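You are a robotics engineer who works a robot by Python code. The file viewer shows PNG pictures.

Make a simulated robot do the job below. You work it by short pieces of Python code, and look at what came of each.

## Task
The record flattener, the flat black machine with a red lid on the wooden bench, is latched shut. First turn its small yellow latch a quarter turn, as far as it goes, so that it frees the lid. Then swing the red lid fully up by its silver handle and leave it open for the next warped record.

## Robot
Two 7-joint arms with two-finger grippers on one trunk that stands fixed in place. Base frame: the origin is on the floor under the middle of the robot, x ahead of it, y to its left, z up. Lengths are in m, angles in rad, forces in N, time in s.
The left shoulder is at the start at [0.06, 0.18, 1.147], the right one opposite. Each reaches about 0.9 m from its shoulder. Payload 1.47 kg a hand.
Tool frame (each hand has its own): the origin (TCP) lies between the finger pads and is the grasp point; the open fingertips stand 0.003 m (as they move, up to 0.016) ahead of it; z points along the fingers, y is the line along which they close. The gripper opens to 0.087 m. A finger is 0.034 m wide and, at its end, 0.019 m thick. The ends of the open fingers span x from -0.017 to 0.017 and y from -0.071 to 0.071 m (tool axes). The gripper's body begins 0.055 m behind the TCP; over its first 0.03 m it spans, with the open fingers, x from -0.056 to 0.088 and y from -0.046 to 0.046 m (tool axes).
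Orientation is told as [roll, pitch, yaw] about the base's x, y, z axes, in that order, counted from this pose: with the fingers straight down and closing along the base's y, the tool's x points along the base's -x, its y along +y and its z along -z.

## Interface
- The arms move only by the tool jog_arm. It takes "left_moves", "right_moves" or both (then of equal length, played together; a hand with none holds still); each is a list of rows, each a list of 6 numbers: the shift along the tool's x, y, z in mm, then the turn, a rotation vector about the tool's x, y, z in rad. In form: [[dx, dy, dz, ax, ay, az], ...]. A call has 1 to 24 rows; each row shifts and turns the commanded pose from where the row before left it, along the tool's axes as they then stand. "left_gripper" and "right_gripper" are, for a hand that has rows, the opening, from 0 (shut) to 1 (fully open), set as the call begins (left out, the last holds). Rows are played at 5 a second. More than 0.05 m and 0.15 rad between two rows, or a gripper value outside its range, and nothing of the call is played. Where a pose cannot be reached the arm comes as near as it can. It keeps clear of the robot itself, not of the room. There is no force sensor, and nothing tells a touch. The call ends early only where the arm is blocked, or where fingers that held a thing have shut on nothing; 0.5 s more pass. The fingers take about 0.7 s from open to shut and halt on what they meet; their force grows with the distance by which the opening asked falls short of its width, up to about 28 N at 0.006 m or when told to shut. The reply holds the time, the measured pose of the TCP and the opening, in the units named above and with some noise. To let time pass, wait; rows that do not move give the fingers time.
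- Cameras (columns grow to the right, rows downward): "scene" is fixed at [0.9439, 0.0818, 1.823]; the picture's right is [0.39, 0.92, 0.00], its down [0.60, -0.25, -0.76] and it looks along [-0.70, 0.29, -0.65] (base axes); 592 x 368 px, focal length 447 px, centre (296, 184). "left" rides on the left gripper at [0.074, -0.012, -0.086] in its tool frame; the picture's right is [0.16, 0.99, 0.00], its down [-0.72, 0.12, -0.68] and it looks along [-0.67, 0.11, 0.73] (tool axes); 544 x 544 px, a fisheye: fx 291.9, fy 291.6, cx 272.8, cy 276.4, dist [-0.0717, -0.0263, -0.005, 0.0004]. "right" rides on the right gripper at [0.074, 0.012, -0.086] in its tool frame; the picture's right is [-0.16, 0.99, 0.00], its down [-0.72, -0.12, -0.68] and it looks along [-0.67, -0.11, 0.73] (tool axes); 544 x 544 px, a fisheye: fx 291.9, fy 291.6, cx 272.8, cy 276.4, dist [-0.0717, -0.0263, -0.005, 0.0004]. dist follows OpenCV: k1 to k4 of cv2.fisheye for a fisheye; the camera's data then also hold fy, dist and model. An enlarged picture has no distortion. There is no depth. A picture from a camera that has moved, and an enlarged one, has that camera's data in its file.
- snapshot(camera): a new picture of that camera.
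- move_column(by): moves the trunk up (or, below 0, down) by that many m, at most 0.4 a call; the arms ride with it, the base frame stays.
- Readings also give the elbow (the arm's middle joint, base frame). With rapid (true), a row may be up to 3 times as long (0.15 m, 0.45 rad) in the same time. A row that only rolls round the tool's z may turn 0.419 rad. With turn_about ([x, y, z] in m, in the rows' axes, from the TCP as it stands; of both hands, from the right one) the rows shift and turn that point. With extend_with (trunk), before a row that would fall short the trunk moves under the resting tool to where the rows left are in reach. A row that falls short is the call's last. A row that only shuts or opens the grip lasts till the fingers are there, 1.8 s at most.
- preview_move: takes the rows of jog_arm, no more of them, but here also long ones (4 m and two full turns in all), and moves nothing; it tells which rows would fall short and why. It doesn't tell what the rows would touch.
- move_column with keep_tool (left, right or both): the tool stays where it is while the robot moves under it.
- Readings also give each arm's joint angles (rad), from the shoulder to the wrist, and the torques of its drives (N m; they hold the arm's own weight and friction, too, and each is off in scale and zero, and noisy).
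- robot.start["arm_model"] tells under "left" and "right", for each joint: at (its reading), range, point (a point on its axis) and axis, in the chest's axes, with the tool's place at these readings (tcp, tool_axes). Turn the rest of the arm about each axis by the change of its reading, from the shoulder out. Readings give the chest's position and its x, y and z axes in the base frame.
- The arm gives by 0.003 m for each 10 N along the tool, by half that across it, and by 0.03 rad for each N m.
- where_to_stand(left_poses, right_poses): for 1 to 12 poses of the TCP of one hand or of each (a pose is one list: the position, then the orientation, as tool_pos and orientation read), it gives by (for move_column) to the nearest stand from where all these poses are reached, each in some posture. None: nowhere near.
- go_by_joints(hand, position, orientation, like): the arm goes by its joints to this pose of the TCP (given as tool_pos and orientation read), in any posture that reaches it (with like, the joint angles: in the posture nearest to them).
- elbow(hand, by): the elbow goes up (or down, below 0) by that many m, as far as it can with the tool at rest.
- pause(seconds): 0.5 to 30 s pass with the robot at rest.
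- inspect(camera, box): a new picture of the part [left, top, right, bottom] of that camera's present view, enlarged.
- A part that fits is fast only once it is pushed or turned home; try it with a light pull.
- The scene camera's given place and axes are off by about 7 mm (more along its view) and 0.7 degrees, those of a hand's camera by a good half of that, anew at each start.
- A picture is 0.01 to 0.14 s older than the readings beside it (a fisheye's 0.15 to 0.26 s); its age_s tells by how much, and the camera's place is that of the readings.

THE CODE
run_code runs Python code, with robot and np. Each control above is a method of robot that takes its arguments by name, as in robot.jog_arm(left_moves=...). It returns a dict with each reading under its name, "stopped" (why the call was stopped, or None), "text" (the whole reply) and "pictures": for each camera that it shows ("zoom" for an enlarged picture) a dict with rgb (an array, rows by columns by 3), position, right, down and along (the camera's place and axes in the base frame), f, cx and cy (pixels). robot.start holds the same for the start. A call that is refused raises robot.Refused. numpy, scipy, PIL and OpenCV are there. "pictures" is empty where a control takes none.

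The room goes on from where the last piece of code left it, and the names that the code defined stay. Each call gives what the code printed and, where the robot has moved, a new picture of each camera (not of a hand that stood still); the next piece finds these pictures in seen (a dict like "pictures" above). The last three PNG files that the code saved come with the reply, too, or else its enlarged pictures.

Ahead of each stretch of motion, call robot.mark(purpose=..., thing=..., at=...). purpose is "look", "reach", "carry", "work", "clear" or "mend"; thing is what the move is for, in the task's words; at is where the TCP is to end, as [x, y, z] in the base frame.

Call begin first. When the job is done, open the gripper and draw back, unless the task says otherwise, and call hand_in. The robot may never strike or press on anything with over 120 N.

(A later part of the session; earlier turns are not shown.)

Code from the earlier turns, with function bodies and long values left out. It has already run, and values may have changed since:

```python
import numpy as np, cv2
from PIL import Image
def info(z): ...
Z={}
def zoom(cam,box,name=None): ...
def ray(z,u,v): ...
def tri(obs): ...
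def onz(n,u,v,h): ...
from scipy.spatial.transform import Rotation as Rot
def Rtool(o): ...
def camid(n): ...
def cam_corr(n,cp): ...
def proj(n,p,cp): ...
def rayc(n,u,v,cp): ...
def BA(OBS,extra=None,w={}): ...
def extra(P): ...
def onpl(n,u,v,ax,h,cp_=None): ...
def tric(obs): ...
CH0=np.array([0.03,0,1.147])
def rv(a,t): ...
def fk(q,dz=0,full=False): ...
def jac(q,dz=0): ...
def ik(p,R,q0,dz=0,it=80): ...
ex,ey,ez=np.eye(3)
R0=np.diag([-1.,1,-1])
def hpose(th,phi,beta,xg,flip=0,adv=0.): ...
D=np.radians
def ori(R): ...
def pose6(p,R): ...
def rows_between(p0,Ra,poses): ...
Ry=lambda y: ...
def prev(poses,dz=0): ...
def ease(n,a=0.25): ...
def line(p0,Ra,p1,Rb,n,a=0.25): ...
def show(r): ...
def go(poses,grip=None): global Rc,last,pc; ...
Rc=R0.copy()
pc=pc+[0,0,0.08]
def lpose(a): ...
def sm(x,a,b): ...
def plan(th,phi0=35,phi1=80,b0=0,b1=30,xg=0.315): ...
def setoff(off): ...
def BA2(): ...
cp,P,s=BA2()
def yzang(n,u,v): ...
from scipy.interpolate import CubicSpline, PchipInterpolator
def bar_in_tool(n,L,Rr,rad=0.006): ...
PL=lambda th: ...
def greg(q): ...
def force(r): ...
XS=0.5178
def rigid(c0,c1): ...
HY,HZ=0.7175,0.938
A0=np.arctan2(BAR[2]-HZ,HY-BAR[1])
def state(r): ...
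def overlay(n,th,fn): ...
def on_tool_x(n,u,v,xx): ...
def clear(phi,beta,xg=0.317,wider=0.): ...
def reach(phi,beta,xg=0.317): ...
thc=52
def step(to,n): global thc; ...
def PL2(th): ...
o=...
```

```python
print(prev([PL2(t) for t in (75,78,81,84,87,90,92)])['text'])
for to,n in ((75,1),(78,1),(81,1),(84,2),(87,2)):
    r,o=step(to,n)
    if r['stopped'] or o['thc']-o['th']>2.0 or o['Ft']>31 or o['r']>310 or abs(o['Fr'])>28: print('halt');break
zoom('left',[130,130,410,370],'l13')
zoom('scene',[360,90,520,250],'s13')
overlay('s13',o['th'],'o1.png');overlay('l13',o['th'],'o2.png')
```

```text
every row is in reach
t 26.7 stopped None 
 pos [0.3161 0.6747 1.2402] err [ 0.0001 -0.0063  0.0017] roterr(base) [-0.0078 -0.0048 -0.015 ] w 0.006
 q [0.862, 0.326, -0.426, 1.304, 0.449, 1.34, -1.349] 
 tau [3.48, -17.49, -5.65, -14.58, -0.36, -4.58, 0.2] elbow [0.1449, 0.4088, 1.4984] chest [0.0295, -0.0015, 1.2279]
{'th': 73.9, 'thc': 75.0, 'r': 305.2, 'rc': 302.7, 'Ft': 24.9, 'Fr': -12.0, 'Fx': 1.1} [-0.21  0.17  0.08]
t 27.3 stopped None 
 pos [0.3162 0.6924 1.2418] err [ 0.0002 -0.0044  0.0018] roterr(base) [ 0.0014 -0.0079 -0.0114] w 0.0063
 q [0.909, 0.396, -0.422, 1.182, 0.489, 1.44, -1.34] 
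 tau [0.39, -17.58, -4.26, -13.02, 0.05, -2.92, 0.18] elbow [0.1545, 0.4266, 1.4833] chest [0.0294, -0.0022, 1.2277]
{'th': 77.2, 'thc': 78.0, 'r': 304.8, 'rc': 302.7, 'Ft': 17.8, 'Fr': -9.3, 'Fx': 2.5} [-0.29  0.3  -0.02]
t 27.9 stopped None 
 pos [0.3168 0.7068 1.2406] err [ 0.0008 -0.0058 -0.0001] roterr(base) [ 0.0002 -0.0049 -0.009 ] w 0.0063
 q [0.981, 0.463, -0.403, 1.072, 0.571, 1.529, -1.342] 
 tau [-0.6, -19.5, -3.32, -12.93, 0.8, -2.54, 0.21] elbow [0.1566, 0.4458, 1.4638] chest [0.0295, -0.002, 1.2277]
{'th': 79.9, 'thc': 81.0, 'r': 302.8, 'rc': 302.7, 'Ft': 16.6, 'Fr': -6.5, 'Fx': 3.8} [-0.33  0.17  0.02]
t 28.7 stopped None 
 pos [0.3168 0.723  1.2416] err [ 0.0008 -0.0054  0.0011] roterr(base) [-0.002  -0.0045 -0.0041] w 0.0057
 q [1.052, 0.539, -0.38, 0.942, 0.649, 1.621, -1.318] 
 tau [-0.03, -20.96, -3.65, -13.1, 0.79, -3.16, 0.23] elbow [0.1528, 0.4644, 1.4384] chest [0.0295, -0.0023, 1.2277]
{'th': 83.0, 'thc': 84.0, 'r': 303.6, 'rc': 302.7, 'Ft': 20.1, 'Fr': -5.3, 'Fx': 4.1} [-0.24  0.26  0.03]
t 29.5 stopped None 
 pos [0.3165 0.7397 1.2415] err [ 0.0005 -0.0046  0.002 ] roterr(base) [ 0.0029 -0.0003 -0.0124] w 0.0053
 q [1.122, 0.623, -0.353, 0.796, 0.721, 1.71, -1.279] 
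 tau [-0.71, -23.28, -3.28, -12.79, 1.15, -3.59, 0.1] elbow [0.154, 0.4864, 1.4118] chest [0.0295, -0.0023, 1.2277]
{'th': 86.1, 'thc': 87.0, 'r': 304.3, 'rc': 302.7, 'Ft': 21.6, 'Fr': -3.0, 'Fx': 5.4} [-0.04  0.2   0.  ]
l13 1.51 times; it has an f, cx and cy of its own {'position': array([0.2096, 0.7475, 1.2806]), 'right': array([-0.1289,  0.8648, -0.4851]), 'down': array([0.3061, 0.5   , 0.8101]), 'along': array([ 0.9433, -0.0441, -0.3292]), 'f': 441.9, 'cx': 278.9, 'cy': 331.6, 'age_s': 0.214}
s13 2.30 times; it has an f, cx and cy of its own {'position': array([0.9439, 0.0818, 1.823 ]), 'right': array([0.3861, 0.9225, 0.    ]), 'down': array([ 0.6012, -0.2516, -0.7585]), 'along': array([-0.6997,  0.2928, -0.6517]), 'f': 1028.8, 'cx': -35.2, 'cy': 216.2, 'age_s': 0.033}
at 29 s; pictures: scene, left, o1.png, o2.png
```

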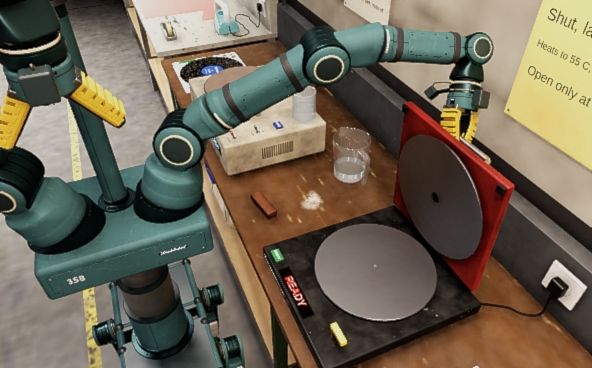

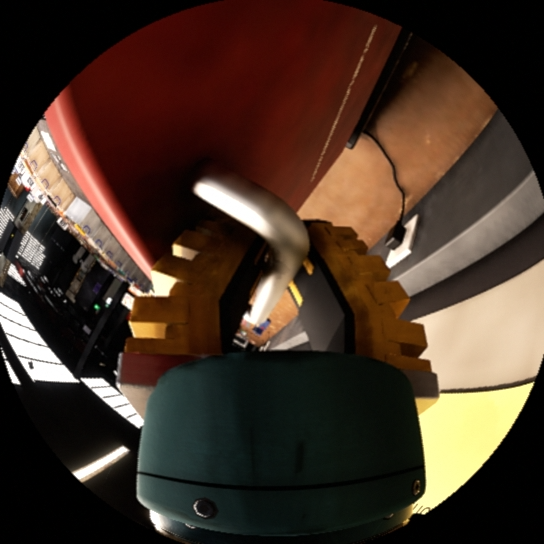

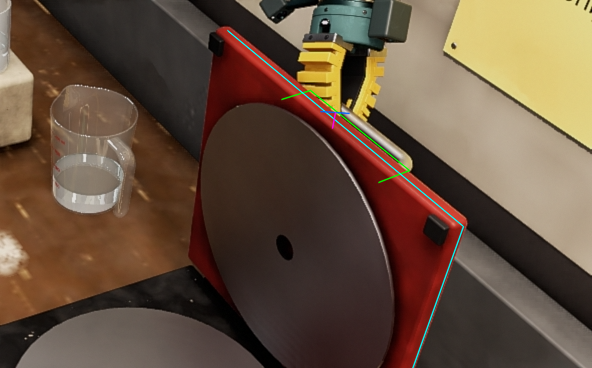

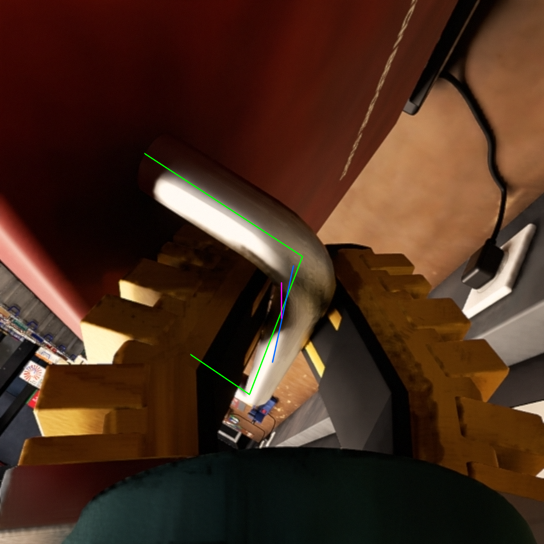

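```python
print(prev([PL2(t) for t in (88.5,90,91.2,92.4)])['text'])
for to,n in ((90,2),(92.4,2)):
    r,o=step(to,n)
    if r['stopped'] or o['thc']-o['th']>1.9 or o['Ft']>31 or o['r']>310 or abs(o['Fr'])>28: print('halt');break
zoom('left',[130,130,410,370],'l14')
zoom('scene',[380,90,550,310],'s14')
overlay('s14',o['th'],'o1.png');overlay('l14',o['th'],'o2.png')
```

```text
every row is in reach
t 30.4 stopped None 
 pos [0.316  0.7559 1.2378] err [ 0.     -0.0041  0.0001] roterr(base) [-0.0005  0.0018 -0.0093] w 0.0034
 q [1.201, 0.735, -0.312, 0.592, 0.803, 1.813, -1.196] 
 tau [0.28, -24.85, -2.34, -12.81, 1.23, -2.53, 0.15] elbow [0.1462, 0.5061, 1.3705] chest [0.0297, -0.0019, 1.2277]
{'th': 89.2, 'thc': 90.0, 'r': 302.2, 'rc': 302.7, 'Ft': 18.2, 'Fr': -0.1, 'Fx': 3.0} [-0.24  0.06 -0.02]
t 31.2 stopped None 
 pos [0.3156 0.7702 1.2363] err [-0.0004 -0.0023  0.0006] roterr(base) [-0.0056  0.0034 -0.0172] w 0.0012
 q [1.279, 0.86, -0.255, 0.358, 0.897, 1.895, -1.084] 
 tau [-1.12, -27.87, -0.68, -12.49, 1.96, -3.66, 0.29] elbow [0.1388, 0.5263, 1.327] chest [0.0295, -0.0017, 1.2276]
{'th': 91.9, 'thc': 92.4, 'r': 302.9, 'rc': 302.7, 'Ft': 21.2, 'Fr': 4.3, 'Fx': 7.1} [-0.22  0.06  0.16]
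l14 1.51 times; it has an f, cx and cy of its own {'position': array([0.2043, 0.775 , 1.2643]), 'right': array([-0.1175,  0.8036, -0.5833]), 'down': array([0.1912, 0.5948, 0.7808]), 'along': array([ 0.9745, -0.0198, -0.2235]), 'f': 441.9, 'cx': 278.9, 'cy': 331.6, 'age_s': 0.245}
s14 1.67 times; it has an f, cx and cy of its own {'position': array([0.9439, 0.0818, 1.823 ]), 'right': array([0.3861, 0.9225, 0.    ]), 'down': array([ 0.6012, -0.2516, -0.7585]), 'along': array([-0.6997,  0.2928, -0.6517]), 'f': 748.2, 'cx': 96.9, 'cy': 157.2, 'age_s': 0.03}
at 31 s; pictures: scene, left, o1.png, o2.png
```

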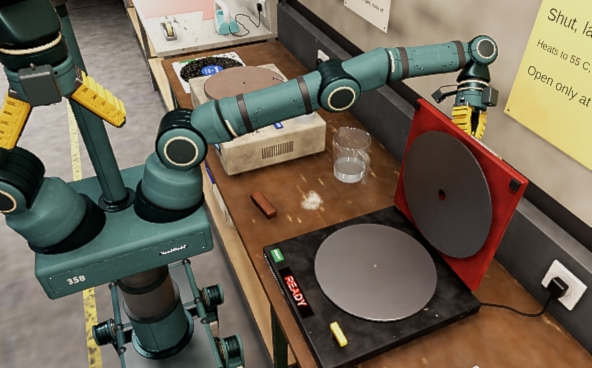

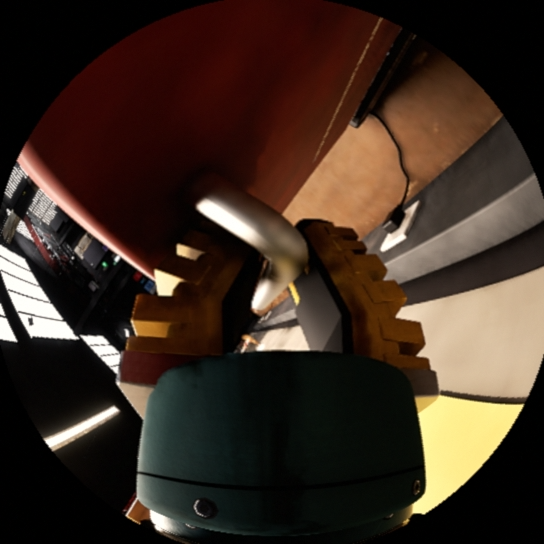

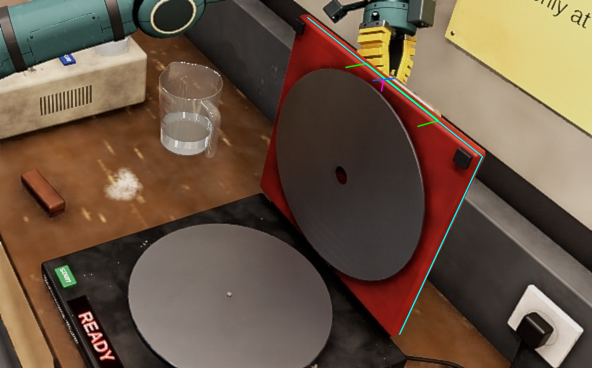

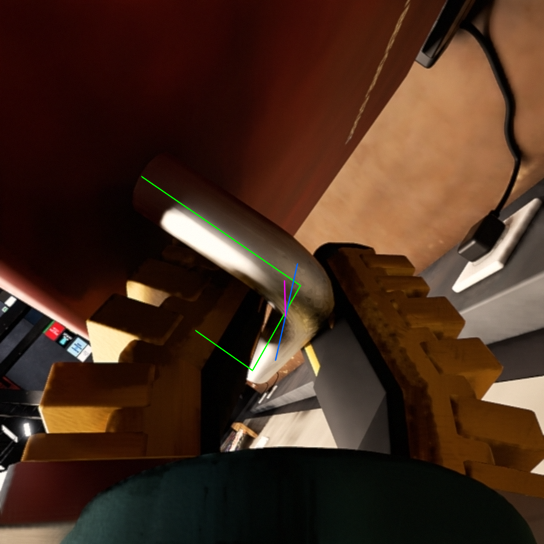

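```python
lw=robot.snapshot(camera='left')['pictures']['left'];Z['lw']=lw
def tx(u,v,xx=0.017): return on_tool_x('lw',u,v,xx)[1:]
sets={87:([(84,238),(85,269),(90,298),(98,333),(133,220)],[(458,283),(459,311),(452,337),(445,370),(415,258)]),
41:([(168,208),(146,237),(134,263),(121,306),(228,217)],[(390,236),(412,270),(425,298),(436,338),(334,232)]),
32:([(180,208),(154,236),(138,263),(122,305),(241,217)],[(379,234),(404,265),(420,294),(433,335),(322,230)]),
7:([(203,209),(172,238),(151,267),(131,299),(263,218)],[(358,229),(385,258),(406,286),(424,322),(302,224)])}
for w,(L,R_) in sets.items():
    xs=[.017]*4+[.011]
    a=np.array([tx(*p,x) for p,x in zip(L,xs)]);b=np.array([tx(*p,x) for p,x in zip(R_,xs)])
    print(w,np.c_[(b[:,0]-a[:,0])/2,(a[:,1]+b[:,1])/2].round(1).tolist())
zoom('scene',[430,60,520,150],'s14h')
zoom('scene',[495,160,545,205],'s14c')
zoom('scene',[400,85,450,130],'s14d')
```

```text
87 [[74.8, -15.8], [65.5, -31.8], [56.4, -43.6], [48.2, -55.2], [62.3, 5.6]]
41 [[46.7, 8.7], [49.2, -12.2], [48.9, -26.5], [46.6, -44.0], [22.8, 14.4]]
32 [[41.4, 9.0], [46.2, -10.6], [47.4, -25.5], [46.1, -43.2], [17.4, 15.1]]
7 [[31.8, 9.6], [38.8, -9.4], [42.3, -24.4], [44.2, -39.3], [8.4, 17.0]]
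s14h 4.09 times; it has an f, cx and cy of its own {'position': array([0.9439, 0.0818, 1.823 ]), 'right': array([0.3861, 0.9225, 0.    ]), 'down': array([ 0.6012, -0.2516, -0.7585]), 'along': array([-0.6997,  0.2928, -0.6517]), 'f': 1829.0, 'cx': -435.9, 'cy': 507.0, 'age_s': 0.03}
s14c 8.18 times; it has an f, cx and cy of its own {'position': array([0.9439, 0.0818, 1.823 ]), 'right': array([0.3861, 0.9225, 0.    ]), 'down': array([ 0.6012, -0.2516, -0.7585]), 'along': array([-0.6997,  0.2928, -0.6517]), 'f': 3658.0, 'cx': -1535.8, 'cy': 196.3, 'age_s': 0.03}
s14d 8.18 times; it has an f, cx and cy of its own {'position': array([0.9439, 0.0818, 1.823 ]), 'right': array([0.3861, 0.9225, 0.    ]), 'down': array([ 0.6012, -0.2516, -0.7585]), 'along': array([-0.6997,  0.2928, -0.6517]), 'f': 3658.0, 'cx': -758.9, 'cy': 809.6, 'age_s': 0.03}
at 31 s; pictures: 127_zoom.png, 128_zoom.png, 129_zoom.png
```

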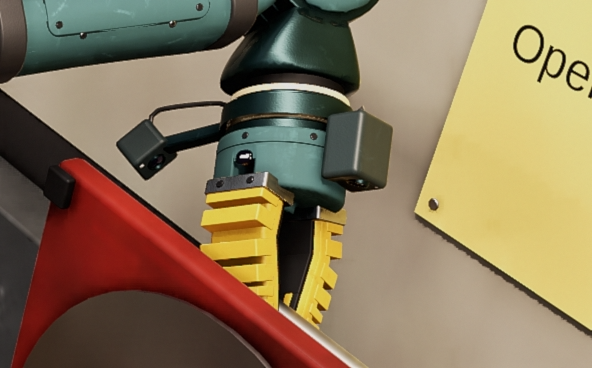

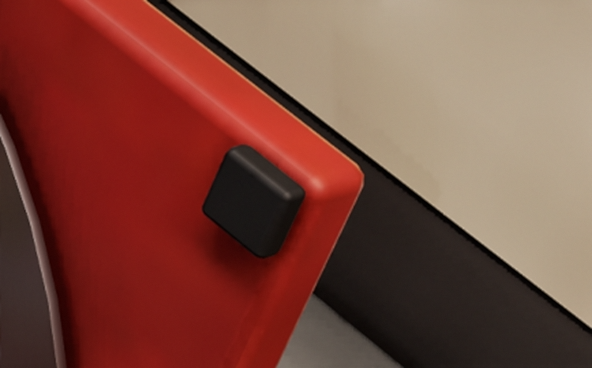

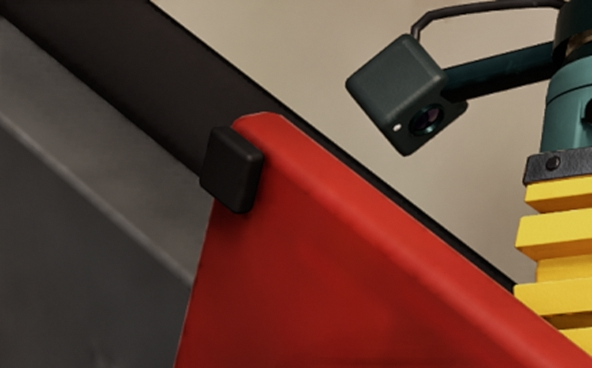

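```python
m=(onpl('s14c',362,178,0,XS)+onpl('s14c',317,183,0,XS))/2
m0=np.array([0.38875,0.9365]);Hs=np.array([0.7177,0.9395])
def lidang(m):
    a=m[1:]-Hs;b=m0-Hs
    return np.degrees(np.arctan2(a[1],-a[0])-np.arctan2(b[1],-b[0])),np.linalg.norm(a),np.linalg.norm(b)
print(m,lidang(m))
O7=np.array([(7,14),(12,15),(31,8.5),(38.8,-9.4),(42.3,-24.4),(44.2,-39.3),(44,-55),(15,-55),(19,-33)],float)
O32=np.array([(16,14),(21,15),(41,8.5),(46.2,-10.6),(47.4,-25.5),(46.1,-43.2),(44,-55),(15,-55),(24,-33)],float)
XW=np.array([11,11,17,17,17,17,17,17,17.])
def handpts(w):
    O=O7+(O32-O7)*(w-14)/18;O=np.c_[O,XW];O=np.vstack([O,O[:1]+[0,0,0]])
    Od=np.vstack([np.linspace(a,b,12) for a,b in zip(O,O[1:])])
    pts=[(s*xw,sg*y,z) for y,z,xw in Od for s in np.linspace(-1,1,11) for sg in(-1,1)]
    pts+=[(40*np.cos(a),44*np.sin(a),z) for a in np.linspace(0,2*np.pi,36) for z in (-55,-70,-85,-110,-140)]
    pts+=[(x,y,z) for x in (-40,-56) for y in(-20,0,20) for z in(-55,-75,-100)]+[(x,y,z) for x,z in((88,-72),(110,-95),(60,-90),(85,-120)) for y in(-32,-12,8)]
    return np.array(pts)/1000
BL=np.array([0.4154,0.9808])
def tolid(Q,th):
    H=np.array([0,HY,HZ]);return (Q-H)@rv(ex,-D(th))+H
def seg(Q,a,b):
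    a=np.array(a);b=np.array(b);t=np.clip((Q-a)@(b-a)/((b-a)@(b-a)),0,1);return np.linalg.norm(Q-a-t[:,None]*(b-a),axis=1)
HPL=[[0.278,BL[0],BL[1]-.035],[0.278,BL[0],BL[1]-.010],[0.281,BL[0],BL[1]-.003],[0.288,*BL],[0.411,*BL],[0.418,BL[0],BL[1]-.003],[0.421,BL[0],BL[1]-.01],[0.421,BL[0],BL[1]-.035]]
def clr(p,R,th,HPt):
    W_=HPt@R.T+p;Q=tolid(W_,th);lo=np.array([0.18,BL[0]-.029,BL[1]-.0345-.018]);hi=np.array([0.519,0.72,BL[1]-.0345])
    d=np.maximum(lo-Q,Q-hi);sd=np.linalg.norm(np.maximum(d,0),axis=1)+np.minimum(d.max(1),0)
    hd=np.min([seg(Q,a,b) for a,b in zip(HPL,HPL[1:])])-0.006
    return np.array([sd.min(),hd,0.95-W_[:,1].max()])*1000
SH=CH0+[0.03,0.1797,0.0805]
def wd(p,R): return np.linalg.norm(p-0.1924*R[:,2]-SH)
def lp(th,x,front,height,phi,beta,roll=0):
    H=np.array([0,HY,HZ]);Rl=rv(ex,-D(th))
    return H+Rl@(np.array([x,BL[0]-front,BL[1]+height])-H), Rl@rv(ex,D(phi))@rv(ey,-D(beta))@rv(ez,D(roll))@R0
TH=92.0
pm=np.array(last['left_tool_pos']);Rm=Rtool(last['left_orientation'])
print('now',tolid(pm,TH)[1:]-BL,tolid(pc,TH)[1:]-BL,clr(pm,Rm,TH,handpts(12)),wd(pc,Rc))
from scipy.optimize import minimize
for w in (16,20):
  H20=handpts(w);x0=np.array([0.,62,36.])
  for fr in (0,0.005,0.01,0.015,0.02,0.03,0.04,0.055):
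    mk=lambda x:lp(TH,0.316-0.4*min(fr,.03),fr,x[0]/1000,x[1],x[2])
    def cost(x):
        p,R=mk(x);c=clr(p,R,TH,H20)
        return -min(c[0],c[1],8)+3000*max(0,wd(p,R)-0.701)+0.002*np.sum((x-x0)**2)
    x0=minimize(cost,x0+0.1,method='Nelder-Mead',options=dict(maxfev=250,initial_simplex=x0+np.vstack([np.zeros(3),2*np.eye(3)]))).x
    print(w,fr,x0.round(1),clr(*mk(x0),TH,H20).round(1),round(wd(*mk(x0)),4))
```

```text
[0.5178 0.7298 1.2738] (np.float64(92.59629468422553), np.float64(0.334483771478507), np.float64(0.3289636796061231))
now [ 0.0021 -0.0005] [0.0027 0.0018] [-0.2881  1.5256 81.4034] 0.7003966388068745
16 0 [ 2.5 62.9 35.4] [ 0.8  0.8 81.2] 0.701
16 0.005 [ 3.5 60.4 38.9] [ 1.5  1.5 78.9] 0.701
16 0.01 [ 5.4 61.8 40.6] [ 3.2  2.  79.8] 0.698
16 0.015 [ 7.6 63.1 40.2] [ 5.2  2.  79. ] 0.6993
16 0.02 [21.3 45.3 57.5] [ 8.   8.2 63.8] 0.7009
16 0.03 [21.3 46.4 57.6] [ 8.  13.8 64.3] 0.701
16 0.04 [21.1 46.7 58.2] [ 9.3 20.3 65.1] 0.701
16 0.055 [20.7 47.  59.2] [20.  30.2 66.5] 0.701
20 0 [ 4.5 65.1 34. ] [ 0.9  0.9 81.6] 0.701
20 0.005 [ 5.2 64.1 36. ] [ 1.5  1.5 80.4] 0.701
20 0.01 [ 8.8 48.6 50.4] [ 4.8  4.  70.4] 0.701
20 0.015 [15.3 44.4 55.4] [ 4.9  4.9 66.3] 0.7008
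20 0.02 [18.1 47.8 55.1] [ 8.   8.1 65.7] 0.701
20 0.03 [18.5 48.7 55.5] [ 8.  12.2 66.1] 0.701
20 0.04 [18.2 48.9 56.1] [10.  18.8 67. ] 0.701
20 0.055 [17.9 49.4 57.2] [21.  29.3 68.5] 0.701
at 31 s; pictures: none, as the robot has not moved
```

```python
zoom('left',[175,160,345,330],'l14b')
zoom('left',[10,130,200,300],'l14e')
cpz=np.zeros((3,6))
for c in (cp,cpz):
    print([tolid(onpl('l14',u,v,0,0.278,c),TH)[1:]-BL for u,v in [(165,157),(140,205),(285,243),(258,278),(333,300)]])
```

```text
l14b 2.86 times; it has an f, cx and cy of its own {'position': array([0.2043, 0.775 , 1.2643]), 'right': array([-0.1175,  0.8036, -0.5833]), 'down': array([0.1912, 0.5948, 0.7808]), 'along': array([ 0.9745, -0.0198, -0.2235]), 'f': 833.8, 'cx': 316.1, 'cy': 378.7, 'age_s': 0.245}
l14e 0.82 times; it has an f, cx and cy of its own {'position': array([0.2043, 0.775 , 1.2643]), 'right': array([-0.1175,  0.8036, -0.5833]), 'down': array([0.1912, 0.5948, 0.7808]), 'along': array([ 0.9745, -0.0198, -0.2235]), 'f': 237.9, 'cx': 509.9, 'cy': 509.9, 'age_s': 0.245}
[array([ 0.0039, -0.0344]), array([-0.0063, -0.0322]), array([ 0.0033, -0.0074]), array([-0.005 , -0.0076]), array([-0.0005,  0.0056])]
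[array([ 0.0055, -0.0323]), array([-0.0045, -0.0301]), array([ 0.0049, -0.0057]), array([-0.0033, -0.0059]), array([0.0012, 0.007 ])]
at 31 s; pictures: 130_zoom.png, 131_zoom.png
```

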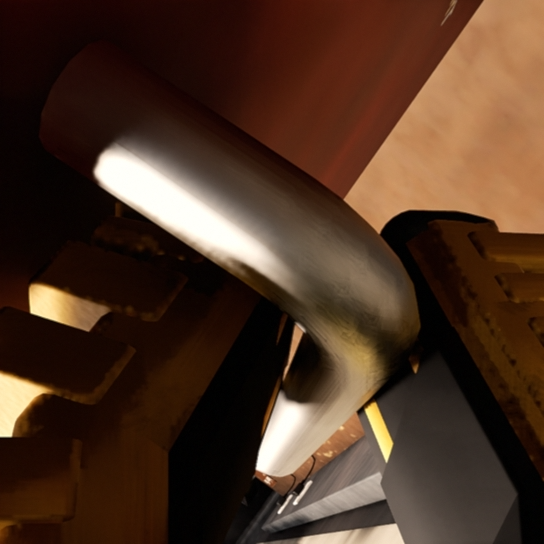

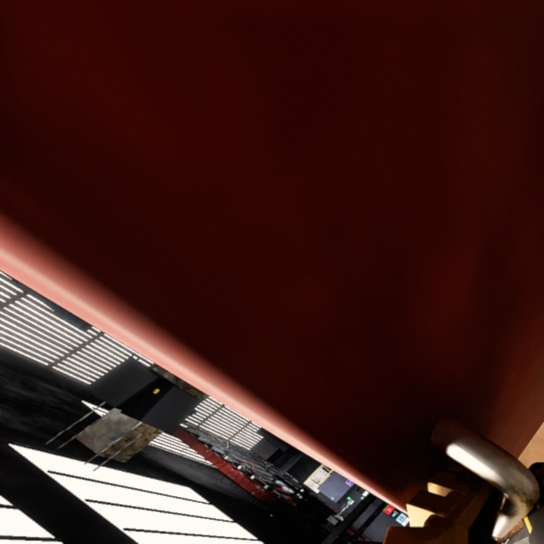

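```python
H0=handpts(2);H20=handpts(20)
def push(th,phi=116,beta=18,back=0.,pre=0.,dl=0.002,xc=0.314):
    p,R=lp(th,xc,-pre,0,phi,beta,90)
    u=rv(ex,D(phi-th))@ez
    s=max(0.015*np.cos(D(beta))+0.006*np.sin(D(beta)),0.0085*np.cos(D(beta))+0.0243*np.sin(D(beta)))
    return p+u*(0.006+s+back)-dl*R[:,0],R
for phi in (112,116,120):
  for beta in (0,10,18,25,30,40):
    mx=max(t for t in np.arange(92,120,.5) if wd(*push(t,phi,beta,pre=.006))<0.702)
    print(phi,beta,clr(*push(92,phi,beta),92,H0).round(1),mx,clr(*push(mx,phi,beta),mx,H0).round(1))
pe,Re=push(TH,back=0.008);e=tolid(pe,TH);print(e[0],BL[0]-e[1],e[2]-BL[1])
WP=np.array([
[0.316,-0.001,0.0035,64,36,0],
[0.314,0.005,0.0058,63,38,0],
[0.312,0.010,0.008,62,41,0],
[0.310,0.016,0.011,62,42,0],
[0.308,0.028,0.014,67,40,0],
[0.308,0.046,0.013,77,33,5],
[0.310,0.060,0.007,92,25,30],
[0.312,0.062,-0.004,106,20,65],
[0.314,0.050,-0.012,114,18,87],
[0.314,0.038,-0.013,116,18,90],
[e[0],BL[0]-e[1],e[2]-BL[1],116,18,90]])
PW=[lp(TH,*w) for w in WP]
ds=[max(np.linalg.norm(b[0]-a[0])/0.007,np.linalg.norm(Rot.from_matrix(a[1].T@b[1]).as_rotvec())/0.125) for a,b in zip(PW,PW[1:])]
u=np.r_[0,np.cumsum(ds)];print(u[-1]);spw=PchipInterpolator(u/u[-1],WP)
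trans=[lp(TH,*spw(s)) for s in ease(24,0.08)]
for p,R in trans: print(p,clr(p,R,TH,H20).round(1),round(wd(p,R),4))
print(np.abs(np.array([np.linalg.norm(r[3:]) for r in rows_between(*PW[0],trans)])).max())
print(prev(trans)['text'])
print(prev(trans[1::2]+[push(t,pre=.006) for t in (94,96,98,100,102,104,106,107,108,109,110)])['text'])
```

```text
112 0 [  6.2   0.  150.7] 104.0 [ 6.2  0.  71. ]
112 10 [  6.1   0.  149.5] 105.5 [ 6.1  0.  61.1]
112 18 [  6.1   0.  148. ] 106.5 [ 6.1  0.  54.5]
112 25 [  6.2   0.1 147. ] 107.5 [ 6.2  0.1 48.1]
112 30 [  6.1   0.1 146.3] 108.5 [ 6.1  0.1 42. ]
112 40 [  6.1   0.1 144.3] 109.5 [ 6.1  0.1 35.9]
116 0 [  3.4   0.  157.1] 105.5 [ 3.4  0.  67.3]
116 10 [  3.3   0.  155.7] 107.5 [ 3.3  0.  54.2]
116 18 [  3.3   0.  154. ] 108.5 [ 3.3  0.  47.5]
116 25 [  3.3   0.1 152.8] 109.5 [ 3.3  0.1 41.1]
116 30 [  3.3   0.1 151.9] 110.0 [ 3.3  0.1 37.9]
116 40 [  3.3   0.1 149.5] 111.0 [ 3.3  0.1 31.5]
120 0 [  0.5   0.  163.7] 107.5 [ 0.5  0.  60.7]
120 10 [  0.6   0.  162. ] 109.5 [ 0.6  0.  47.5]
120 18 [  0.4   0.  160. ] 110.5 [ 0.4  0.  40.7]
120 25 [  0.4   0.1 158.7] 111.5 [ 0.4  0.1 34.3]
120 30 [  0.6   0.1 157.6] 112.0 [ 0.6  0.1 31. ]
120 40 [  0.4  -0.6 154.9] 113.0 [ 0.4 -0.6 24.5]
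0.314 0.027948373768364898 -0.011406128803300608
21.06814287806346
[0.3155 0.7749 1.2389] [ 0.3  1.  81.5] 0.6991
[0.3139 0.7769 1.2434] [ 2.   1.1 79.5] 0.7001
[0.3117 0.7797 1.249 ] [ 4.4  1.7 77.5] 0.6994
[0.3098 0.7826 1.2547] [ 7.1  2.2 75.1] 0.7016
[0.3085 0.7849 1.261 ] [ 9.1  5.8 75.5] 0.7023
[0.308  0.7858 1.2675] [ 9.9 11.  78.4] 0.7009
[0.308  0.7858 1.2746] [10.5 17.3 82.7] 0.6999
[0.308  0.7856 1.2813] [13.  23.4 88.4] 0.6979
[0.3081 0.785  1.2868] [15.7 28.1 95.7] 0.6936
[0.3087 0.7836 1.292 ] [ 19.1  32.3 105.9] 0.6867
[0.3094 0.7817 1.2962] [ 21.9  35.4 117.3] 0.678
[0.3101 0.7797 1.2982] [ 22.9  36.3 123.4] 0.6688
[0.3105 0.7776 1.299 ] [ 22.9  36.2 126.2] 0.6599
[0.3109 0.7754 1.2997] [ 23.   35.9 128.1] 0.6511
[0.3113 0.773  1.3001] [ 23.2  35.7 130.6] 0.6425
[0.3117 0.7706 1.3004] [ 23.4  35.5 133.9] 0.6337
[0.3122 0.7681 1.3003] [ 23.4  35.  138.2] 0.6243
[0.313  0.7648 1.2974] [ 21.3  31.  144.3] 0.6128
[0.3138 0.7619 1.2925] [ 17.7  25.2 150.9] 0.6012
[0.314  0.7603 1.2872] [ 12.9  19.3 155.1] 0.5925
[0.314  0.7594 1.2805] [  8.2  12.4 157.9] 0.5852
[0.314  0.7592 1.2737] [  5.    6.1 158.4] 0.5818
[0.314  0.76   1.2685] [  3.7   2.1 157.6] 0.5806
[0.314  0.7604 1.2668] [  3.3   0.9 157.2] 0.5803
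0.1421067533772915
every row is in reach
left hand would fall short: row 23 (row 23: the arm is stretched; short by 0.006 m and 0.017 rad; no clear posture reaches the last pose from here; it does with the tool turned by [0.506, -0.017, 0.157] rad about the base axes; with extend_with the robot looks for a place from which the rows are in reach)
at 31 s; pictures: scene
```

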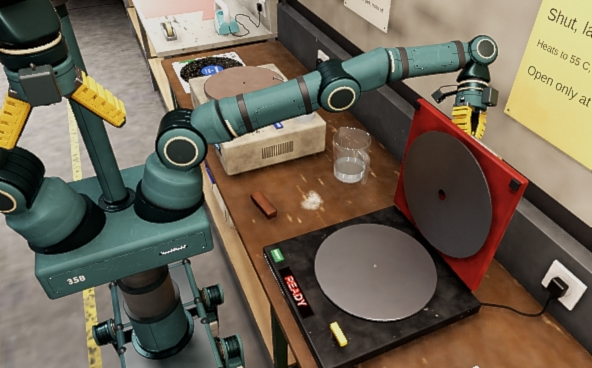

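```python
sA=u[5]/u[-1]
out=[PW[0]]*2+[lp(TH,*spw(sA*s)) for s in ease(7,0.15)]
print(prev(out)['text'])
robot.mark(purpose='reach',thing='silver handle of the red lid (new hold, for reach)',at=[float(v) for v in push(TH)[0]])
r=go(out,0.23);state(r)
zoom('scene',[495,160,545,205],'s15c')
zoom('left',[110,120,370,380],'l15')
Image.fromarray(Z['s15c']['rgb']).save('o1.png');overlay('l15',TH,'o2.png')
```

```text
every row is in reach
t 33.4 stopped None 
 pos [0.3053 0.7853 1.2836] err [-0.0027 -0.0001 -0.0003] roterr(base) [-0.0031  0.0006 -0.0023] w 0.0216
 q [1.211, 0.686, -0.333, 0.511, 0.782, 1.735, -1.169] 
 tau [-2.77, -24.53, -0.76, -11.46, 1.05, 0.2, 0.11] elbow [0.1377, 0.4987, 1.3865] chest [0.0296, 0.0006, 1.2261]
{'th': 93.0, 'thc': 93.0, 'r': 352.2, 'rc': 352.5, 'Ft': 1.2, 'Fr': -2.0, 'Fx': 1.2} [-0.12  0.22 -0.03]
s15c 8.18 times; it has an f, cx and cy of its own {'position': array([0.9439, 0.0818, 1.823 ]), 'right': array([0.3861, 0.9225, 0.    ]), 'down': array([ 0.6012, -0.2516, -0.7585]), 'along': array([-0.6997,  0.2928, -0.6517]), 'f': 3658.0, 'cx': -1535.8, 'cy': 196.3, 'age_s': 0.027}
l15 1.56 times; it has an f, cx and cy of its own {'position': array([0.1982, 0.7773, 1.3209]), 'right': array([-0.2007,  0.9026, -0.381 ]), 'down': array([0.2283, 0.4212, 0.8777]), 'along': array([ 0.9526,  0.0892, -0.2906]), 'f': 455.7, 'cx': 357.5, 'cy': 342.1, 'age_s': 0.242}
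at 33 s; pictures: scene, left, o1.png, o2.png
```

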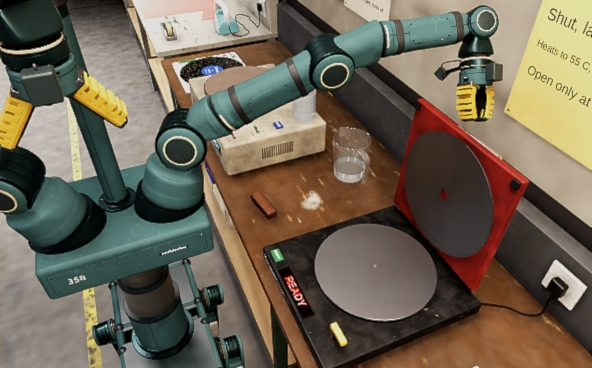

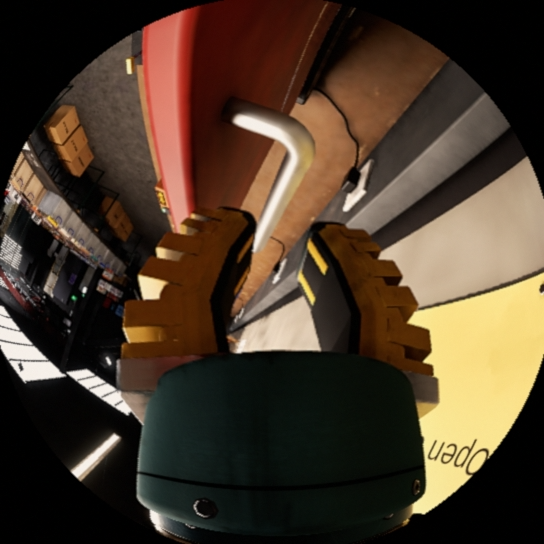

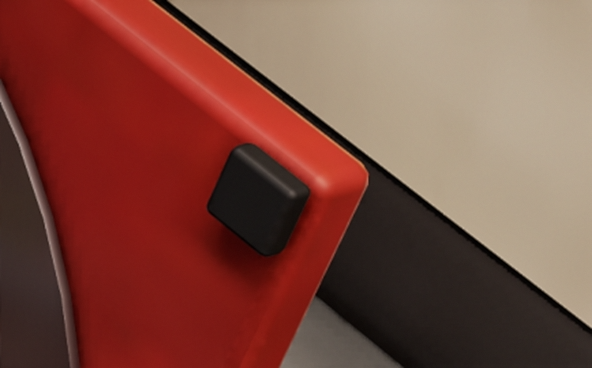

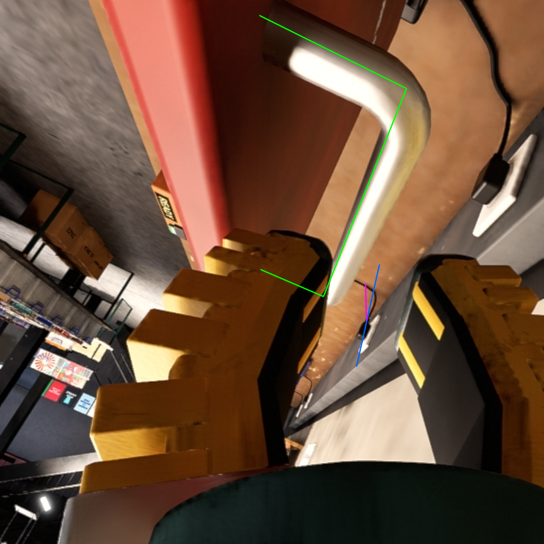

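```python
for c in (cp,cpz):
    print([ (tolid(onpl('l15',u,v,0,0.278,c),TH)[1:]-BL).round(4) for u,v in [(340,30),(318,85)]],[ (tolid(onpl('l15',u,v,2,1.2385,c),TH)[1:]-BL).round(4) for u,v in [(357,200),(400,200)]])
TH=92.5
WP2=WP[5:].copy();WP2[-1,1:3]=[BL[0]-tolid(push(TH,back=0.005)[0],TH)[1],tolid(push(TH,back=0.005)[0],TH)[2]-BL[1]]
u2=(u[5:]-u[5])/(u[-1]-u[5]);sp2=PchipInterpolator(u2,WP2)
inn=[lp(92+0.5*min(1,3*s),*sp2(s)) for s in ease(18,0.12)]
print(max(np.linalg.norm(r[3:]) for r in rows_between(pc,Rc,inn)),[clr(p,R,TH,H0).round(0)[:2].tolist() for p,R in inn])
pv=prev(inn);print(pv['text'])
if 'every row' in pv['text']:
    r=go(inn,0.0);state(r)
    zoom('scene',[425,85,515,165],'s16')
    zoom('left',[170,120,390,340],'l16')
    overlay('s16',TH,'o1.png');overlay('l16',TH,'o2.png')
```

```text
[array([ 0.0044, -0.0188]), array([-0.0115, -0.0176])] [array([-0.    , -0.0018]), array([-0.0004,  0.0105])]
[array([ 0.0052, -0.0166]), array([-0.0105, -0.0154])] [array([-0.0001,  0.0002]), array([-0.0005,  0.0122])]
0.12848671280415078 [[18.0, 24.0], [20.0, 27.0], [22.0, 32.0], [24.0, 35.0], [24.0, 36.0], [24.0, 36.0], [24.0, 37.0], [24.0, 37.0], [24.0, 37.0], [24.0, 37.0], [22.0, 36.0], [19.0, 32.0], [15.0, 28.0], [11.0, 23.0], [7.0, 18.0], [5.0, 13.0], [4.0, 7.0], [3.0, 5.0]]
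every row is in reach
t 37.2 stopped None 
 pos [0.313  0.7651 1.2646] err [-0.001   0.0006  0.001 ] roterr(base) [ 0.0008 -0.0035 -0.0033] w 0.0
 q [0.578, 0.276, -0.723, 1.396, 0.358, 0.74, 0.073] 
 tau [-3.41, -16.07, -1.0, -12.05, 0.44, -0.89, 0.01] elbow [0.1501, 0.3807, 1.517] chest [0.0296, 0.0005, 1.2261]
{'th': 90.2, 'thc': 90.1, 'r': 330.1, 'rc': 329.0, 'Ft': 3.3, 'Fr': -2.0, 'Fx': 2.2} [-0.26  0.16 -0.02]
s16 4.60 times; it has an f, cx and cy of its own {'position': array([0.9439, 0.0818, 1.823 ]), 'right': array([0.3861, 0.9225, 0.    ]), 'down': array([ 0.6012, -0.2516, -0.7585]), 'along': array([-0.6997,  0.2928, -0.6517]), 'f': 2057.6, 'cx': -504.4, 'cy': 455.4, 'age_s': 0.038}
l16 1.99 times; it has an f, cx and cy of its own {'position': array([0.2968, 0.664 , 1.3145]), 'right': array([-0.9384, -0.0212, -0.345 ]), 'down': array([-0.3213,  0.4209,  0.8483]), 'along': array([ 0.1272,  0.9069, -0.4018]), 'f': 581.4, 'cx': 251.0, 'cy': 397.9, 'age_s': 0.22}
at 37 s; pictures: scene, left, o1.png, o2.png
```

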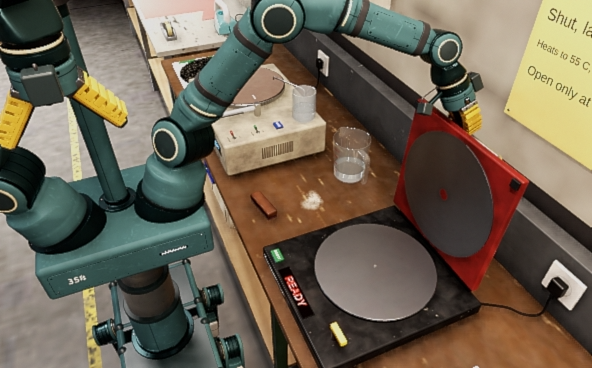

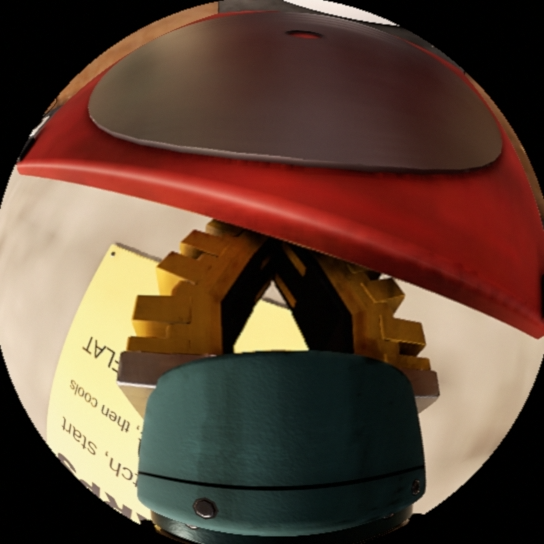

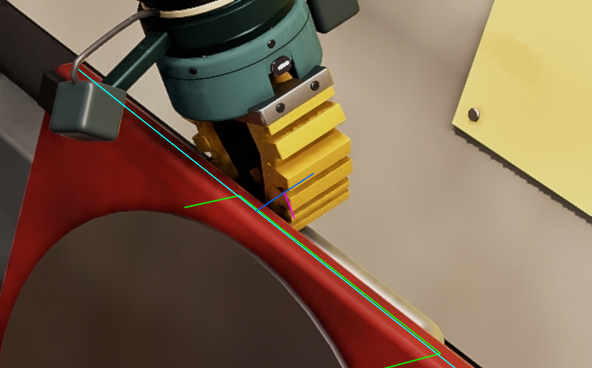

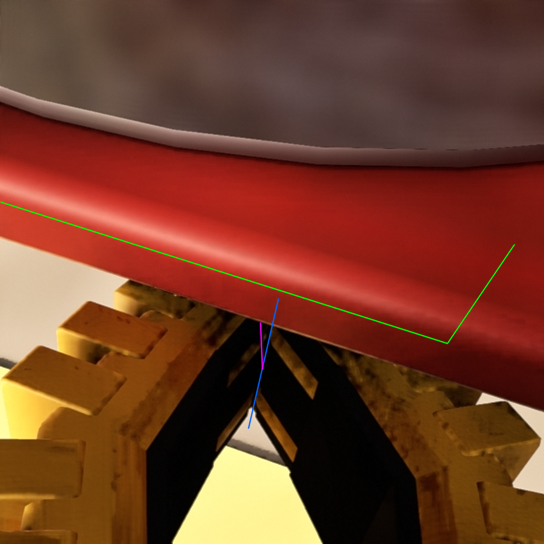

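```python
def lidpt(th,x,front,height): return lp(th,x,front,height,0,0)[0]
for c in (cp,cpz):
    o,d=rayc('l16',255,317,c);o2=tolid(o,TH);d2=tolid(o+d,TH)-o2
    q=o2+d2*((BL[1]-0.0345-0.001)-o2[2])/d2[2];print('edge front',BL[0]-q[1])
pm=np.array(last['left_tool_pos']);Rm=Rtool(last['left_orientation'])
print('edge in tool',Rm.T@(lidpt(TH,0.314,0.0285,-0.0355)-pm),'bar in tool',Rm.T@(lidpt(TH,0.314,0,0)-pm))
zoom('scene',[452,108,500,148],'s16f')
for nm,t in {'rib1 lidside':(17,-25,8.5),'rib1 wallside':(-17,-25,8.5),'rib5 lidside':(17,-43,-38),'rib5 wall':(-17,-43,-38)}.items(): print(nm,proj('s16f',pm+Rm@np.array(t)/1000,cp))
print('bar',proj('s16f',lidpt(TH,0.36,0,0),cp),'edge',proj('s16f',lidpt(TH,0.40,0.0285,-0.0355),cp))
```

```text
edge front 0.0299398453723424
edge front 0.028719863715927774
edge in tool [ 0.0224 -0.0052 -0.0124] bar in tool [0.003  0.0077 0.0267]
s16f 9.20 times; it has an f, cx and cy of its own {'position': array([0.9439, 0.0818, 1.823 ]), 'right': array([0.3861, 0.9225, 0.    ]), 'down': array([ 0.6012, -0.2516, -0.7585]), 'along': array([-0.6997,  0.2928, -0.6517]), 'f': 4115.2, 'cx': -1360.0, 'cy': 699.2, 'age_s': 0.038}
rib1 lidside [230.0707 267.3329]
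rib1 wallside [349.7156 191.0144]
rib5 lidside [217.0358 127.7576]
rib5 wall [341.413   48.4768]
bar [346.7594 357.8802] edge [382.139  380.2156]
at 37 s; pictures: 145_zoom.png
```

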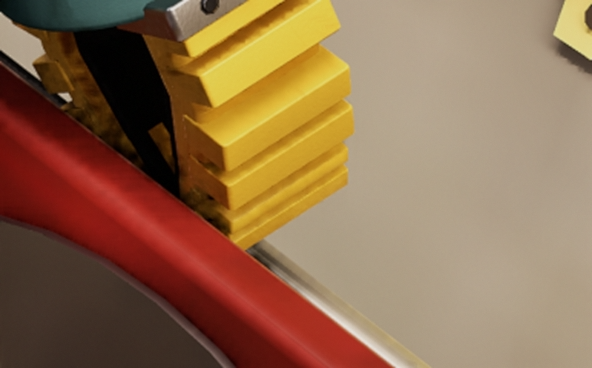

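```python
from scipy.ndimage import map_coordinates
def lid_raw():
    z=robot.inspect(camera='scene',box=[480,160,592,250])['pictures']['zoom'];Z['s_m']=z
    im=z['rgb'].astype(float);red=im[...,0]-(im[...,1]+im[...,2])/2;out=[]
    ths=np.arange(80,120,0.04)
    for fr in (-0.06,-0.045,-0.03,-0.015,0.0,0.01):
        v=np.array([BL[0]-fr-HY,BL[1]-0.0345-HZ]);c,s_=np.cos(D(ths)),np.sin(D(ths))
        Q=np.c_[np.full(len(ths),0.519),HY+v[0]*c+v[1]*s_,HZ-v[0]*s_+v[1]*c]
        o,Rk=cam_corr('s_m',cp);q=(Q-o)@Rk;uv=np.c_[z['cx']+z['f']*q[:,0]/q[:,2],z['cy']+z['f']*q[:,1]/q[:,2]]
        val=map_coordinates(red,[uv[:,1],uv[:,0]],order=1)
        out.append(ths[np.where(val>65)[0].max()])
    return float(np.median(out))
L0=[lid_raw() for _ in range(2)];print(L0);LOFF=TH-np.mean(L0)
def pstate(r):
    th=lid_raw()+LOFF;pm=np.array(r['left_tool_pos']);Rm=Rtool(r['left_orientation']);f=force(r);a=D(th)+A0
    b=Rm.T@(lidpt(th,0.314,0,0)-pm)*1000;e=Rm.T@(lidpt(th,0.314,0.0285,-0.0355)-pm)*1000
    o=dict(lid=th,cmd=thc,Ft=f[1]*np.sin(a)+f[2]*np.cos(a),Fr=-f[1]*np.cos(a)+f[2]*np.sin(a),Fx=f[0],barx=b[0],barz=b[2],edgex=e[0])
    print({k:round(float(v),2) for k,v in o.items()});return o
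robot.mark(purpose='work',thing='red lid, by its silver handle',at=[float(v) for v in push(102)[0]])
thc=95.0
r=go([push(TH),push(TH+.55,pre=.006),push(94.0,pre=.006),push(95.0,pre=.006)]);o=pstate(r)
zoom('scene',[440,95,520,160],'s17')
```

```text
[91.86000000000186, 91.86000000000186]
t 38.4 stopped None 
 pos [0.3152 0.7752 1.2599] err [ 0.0012 -0.0047  0.0093] roterr(base) [0.0035 0.0048 0.0001] w 0.0
 q [0.639, 0.335, -0.707, 1.307, 0.405, 0.824, 0.063] 
 tau [3.3, -7.87, -5.5, -3.75, -1.0, -0.8, -0.01] elbow [0.1624, 0.3936, 1.5071] chest [0.0301, -0.0021, 1.2275]
{'lid': 93.86, 'cmd': 95.0, 'Ft': 15.36, 'Fr': -21.23, 'Fx': -3.97, 'barx': 3.47, 'barz': 22.22, 'edgex': 23.56}
s17 5.66 times; it has an f, cx and cy of its own {'position': array([0.9439, 0.0818, 1.823 ]), 'right': array([0.3861, 0.9225, 0.    ]), 'down': array([ 0.6012, -0.2516, -0.7585]), 'along': array([-0.6997,  0.2928, -0.6517]), 'f': 2532.4, 'cx': -745.7, 'cy': 503.9, 'age_s': 0.019}
at 38 s; pictures: scene, right, left, 147_zoom.png, 149_zoom.png, 150_zoom.png
```

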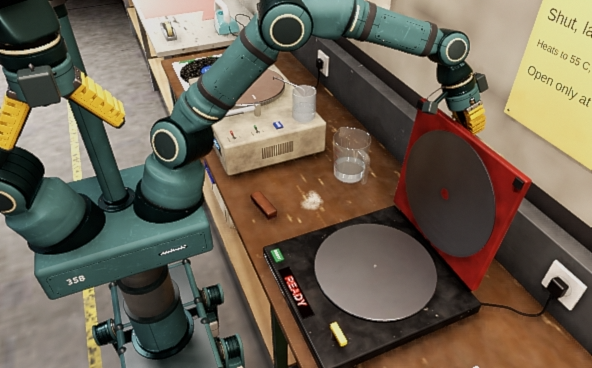

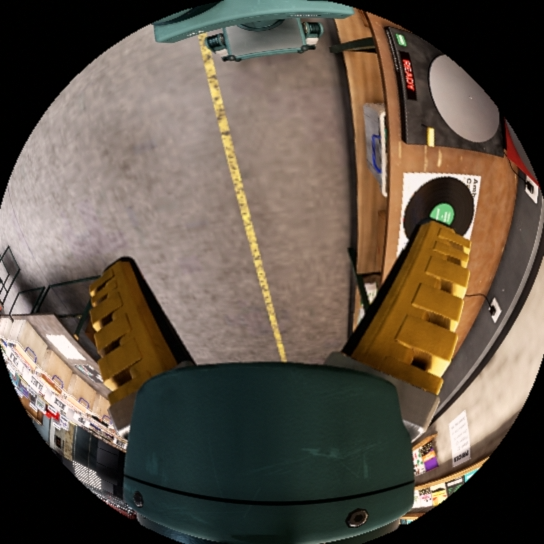

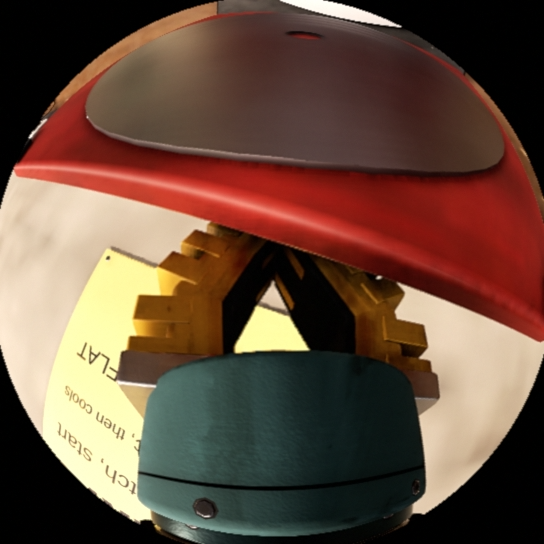

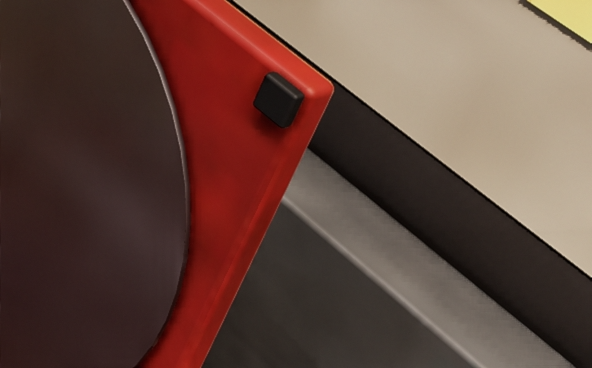

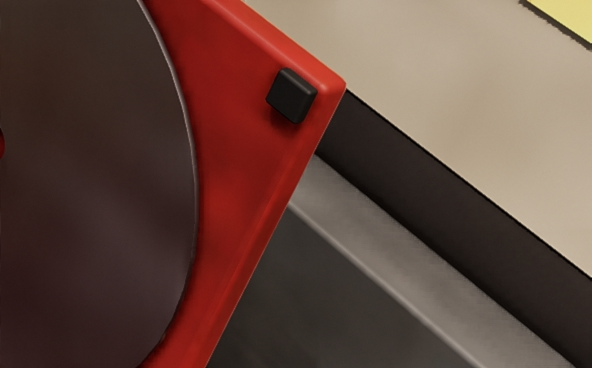

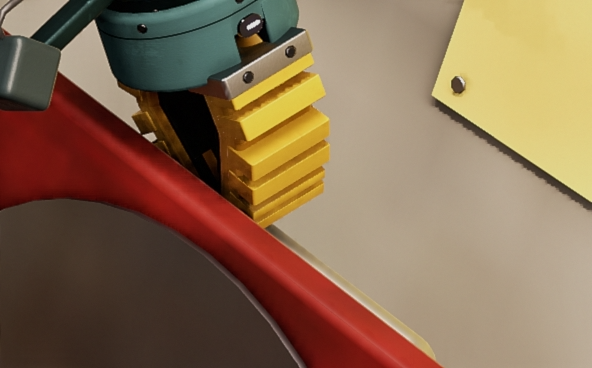

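```python
for to in (97,99,101,103,105,107):
    r=go([push((thc+to)/2,pre=.006),push(to,pre=.006)]);thc=to;o=pstate(r)
    if r['stopped'] or o['cmd']-o['lid']>1.75 or o['Ft']>28 or o['barx']>8: print('halt');break
zoom('scene',[450,90,530,155],'s18')
```

```text
t 39.0 stopped None 
 pos [0.3148 0.7797 1.2602] err [ 0.0008 -0.0111  0.012 ] roterr(base) [-0.0076  0.003   0.0032] w 0.0
 q [0.691, 0.382, -0.691, 1.227, 0.445, 0.909, 0.061] 
 tau [5.55, -9.14, -7.14, -8.33, -1.12, -4.63, -0.14] elbow [0.1673, 0.4074, 1.4932] chest [0.0293, -0.0051, 1.2267]
{'lid': 94.7, 'cmd': 97.0, 'Ft': 34.37, 'Fr': -16.14, 'Fx': 0.13, 'barx': 2.9, 'barz': 23.56, 'edgex': 24.26}
halt
s18 5.66 times; it has an f, cx and cy of its own {'position': array([0.9439, 0.0818, 1.823 ]), 'right': array([0.3861, 0.9225, 0.    ]), 'down': array([ 0.6012, -0.2516, -0.7585]), 'along': array([-0.6997,  0.2928, -0.6517]), 'f': 2532.4, 'cx': -802.3, 'cy': 532.2, 'age_s': 0.048}
at 39 s; pictures: scene, left, 153_zoom.png, 154_zoom.png
```

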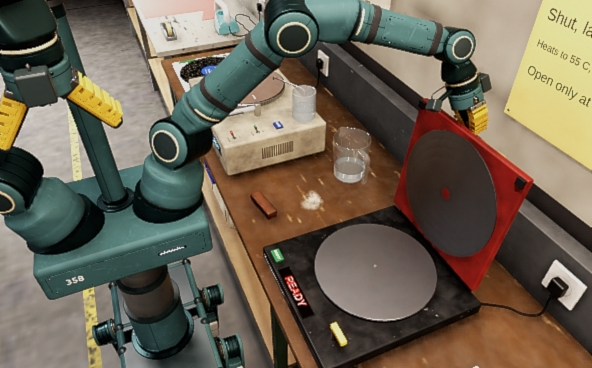

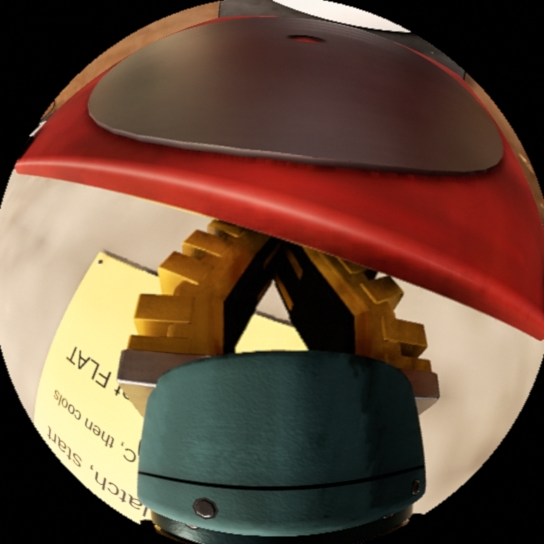

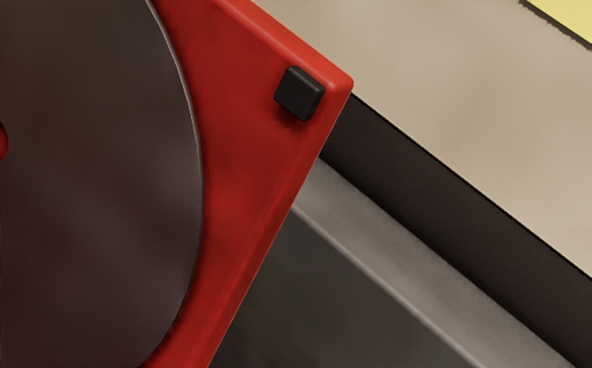

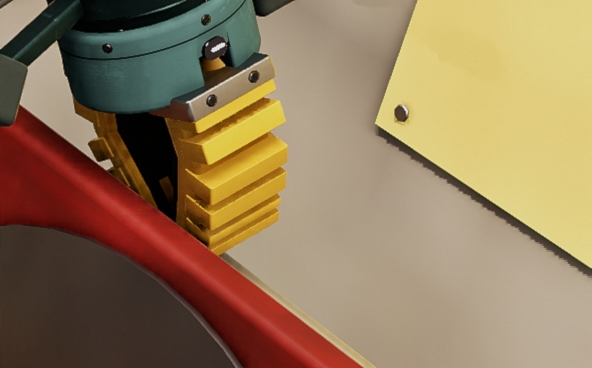

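```python
r=go([push(97.6,pre=.006)]);thc=97.6;o=pstate(r)
```

```text
t 42.1 stopped None 
 pos [0.315  0.7838 1.2587] err [ 0.001  -0.0102  0.0112] roterr(base) [-0.0121  0.002   0.0099] w 0.0
 q [0.705, 0.398, -0.689, 1.197, 0.456, 0.937, 0.068] 
 tau [6.64, -10.55, -8.5, -9.65, -1.44, -6.08, -0.36] elbow [0.172, 0.4082, 1.4896] chest [0.0293, -0.0049, 1.2268]
{'lid': 95.14, 'cmd': 97.6, 'Ft': 40.42, 'Fr': -13.39, 'Fx': -0.02, 'barx': 3.95, 'barz': 22.13, 'edgex': 25.6}
at 42 s; pictures: scene, 157_zoom.png
```

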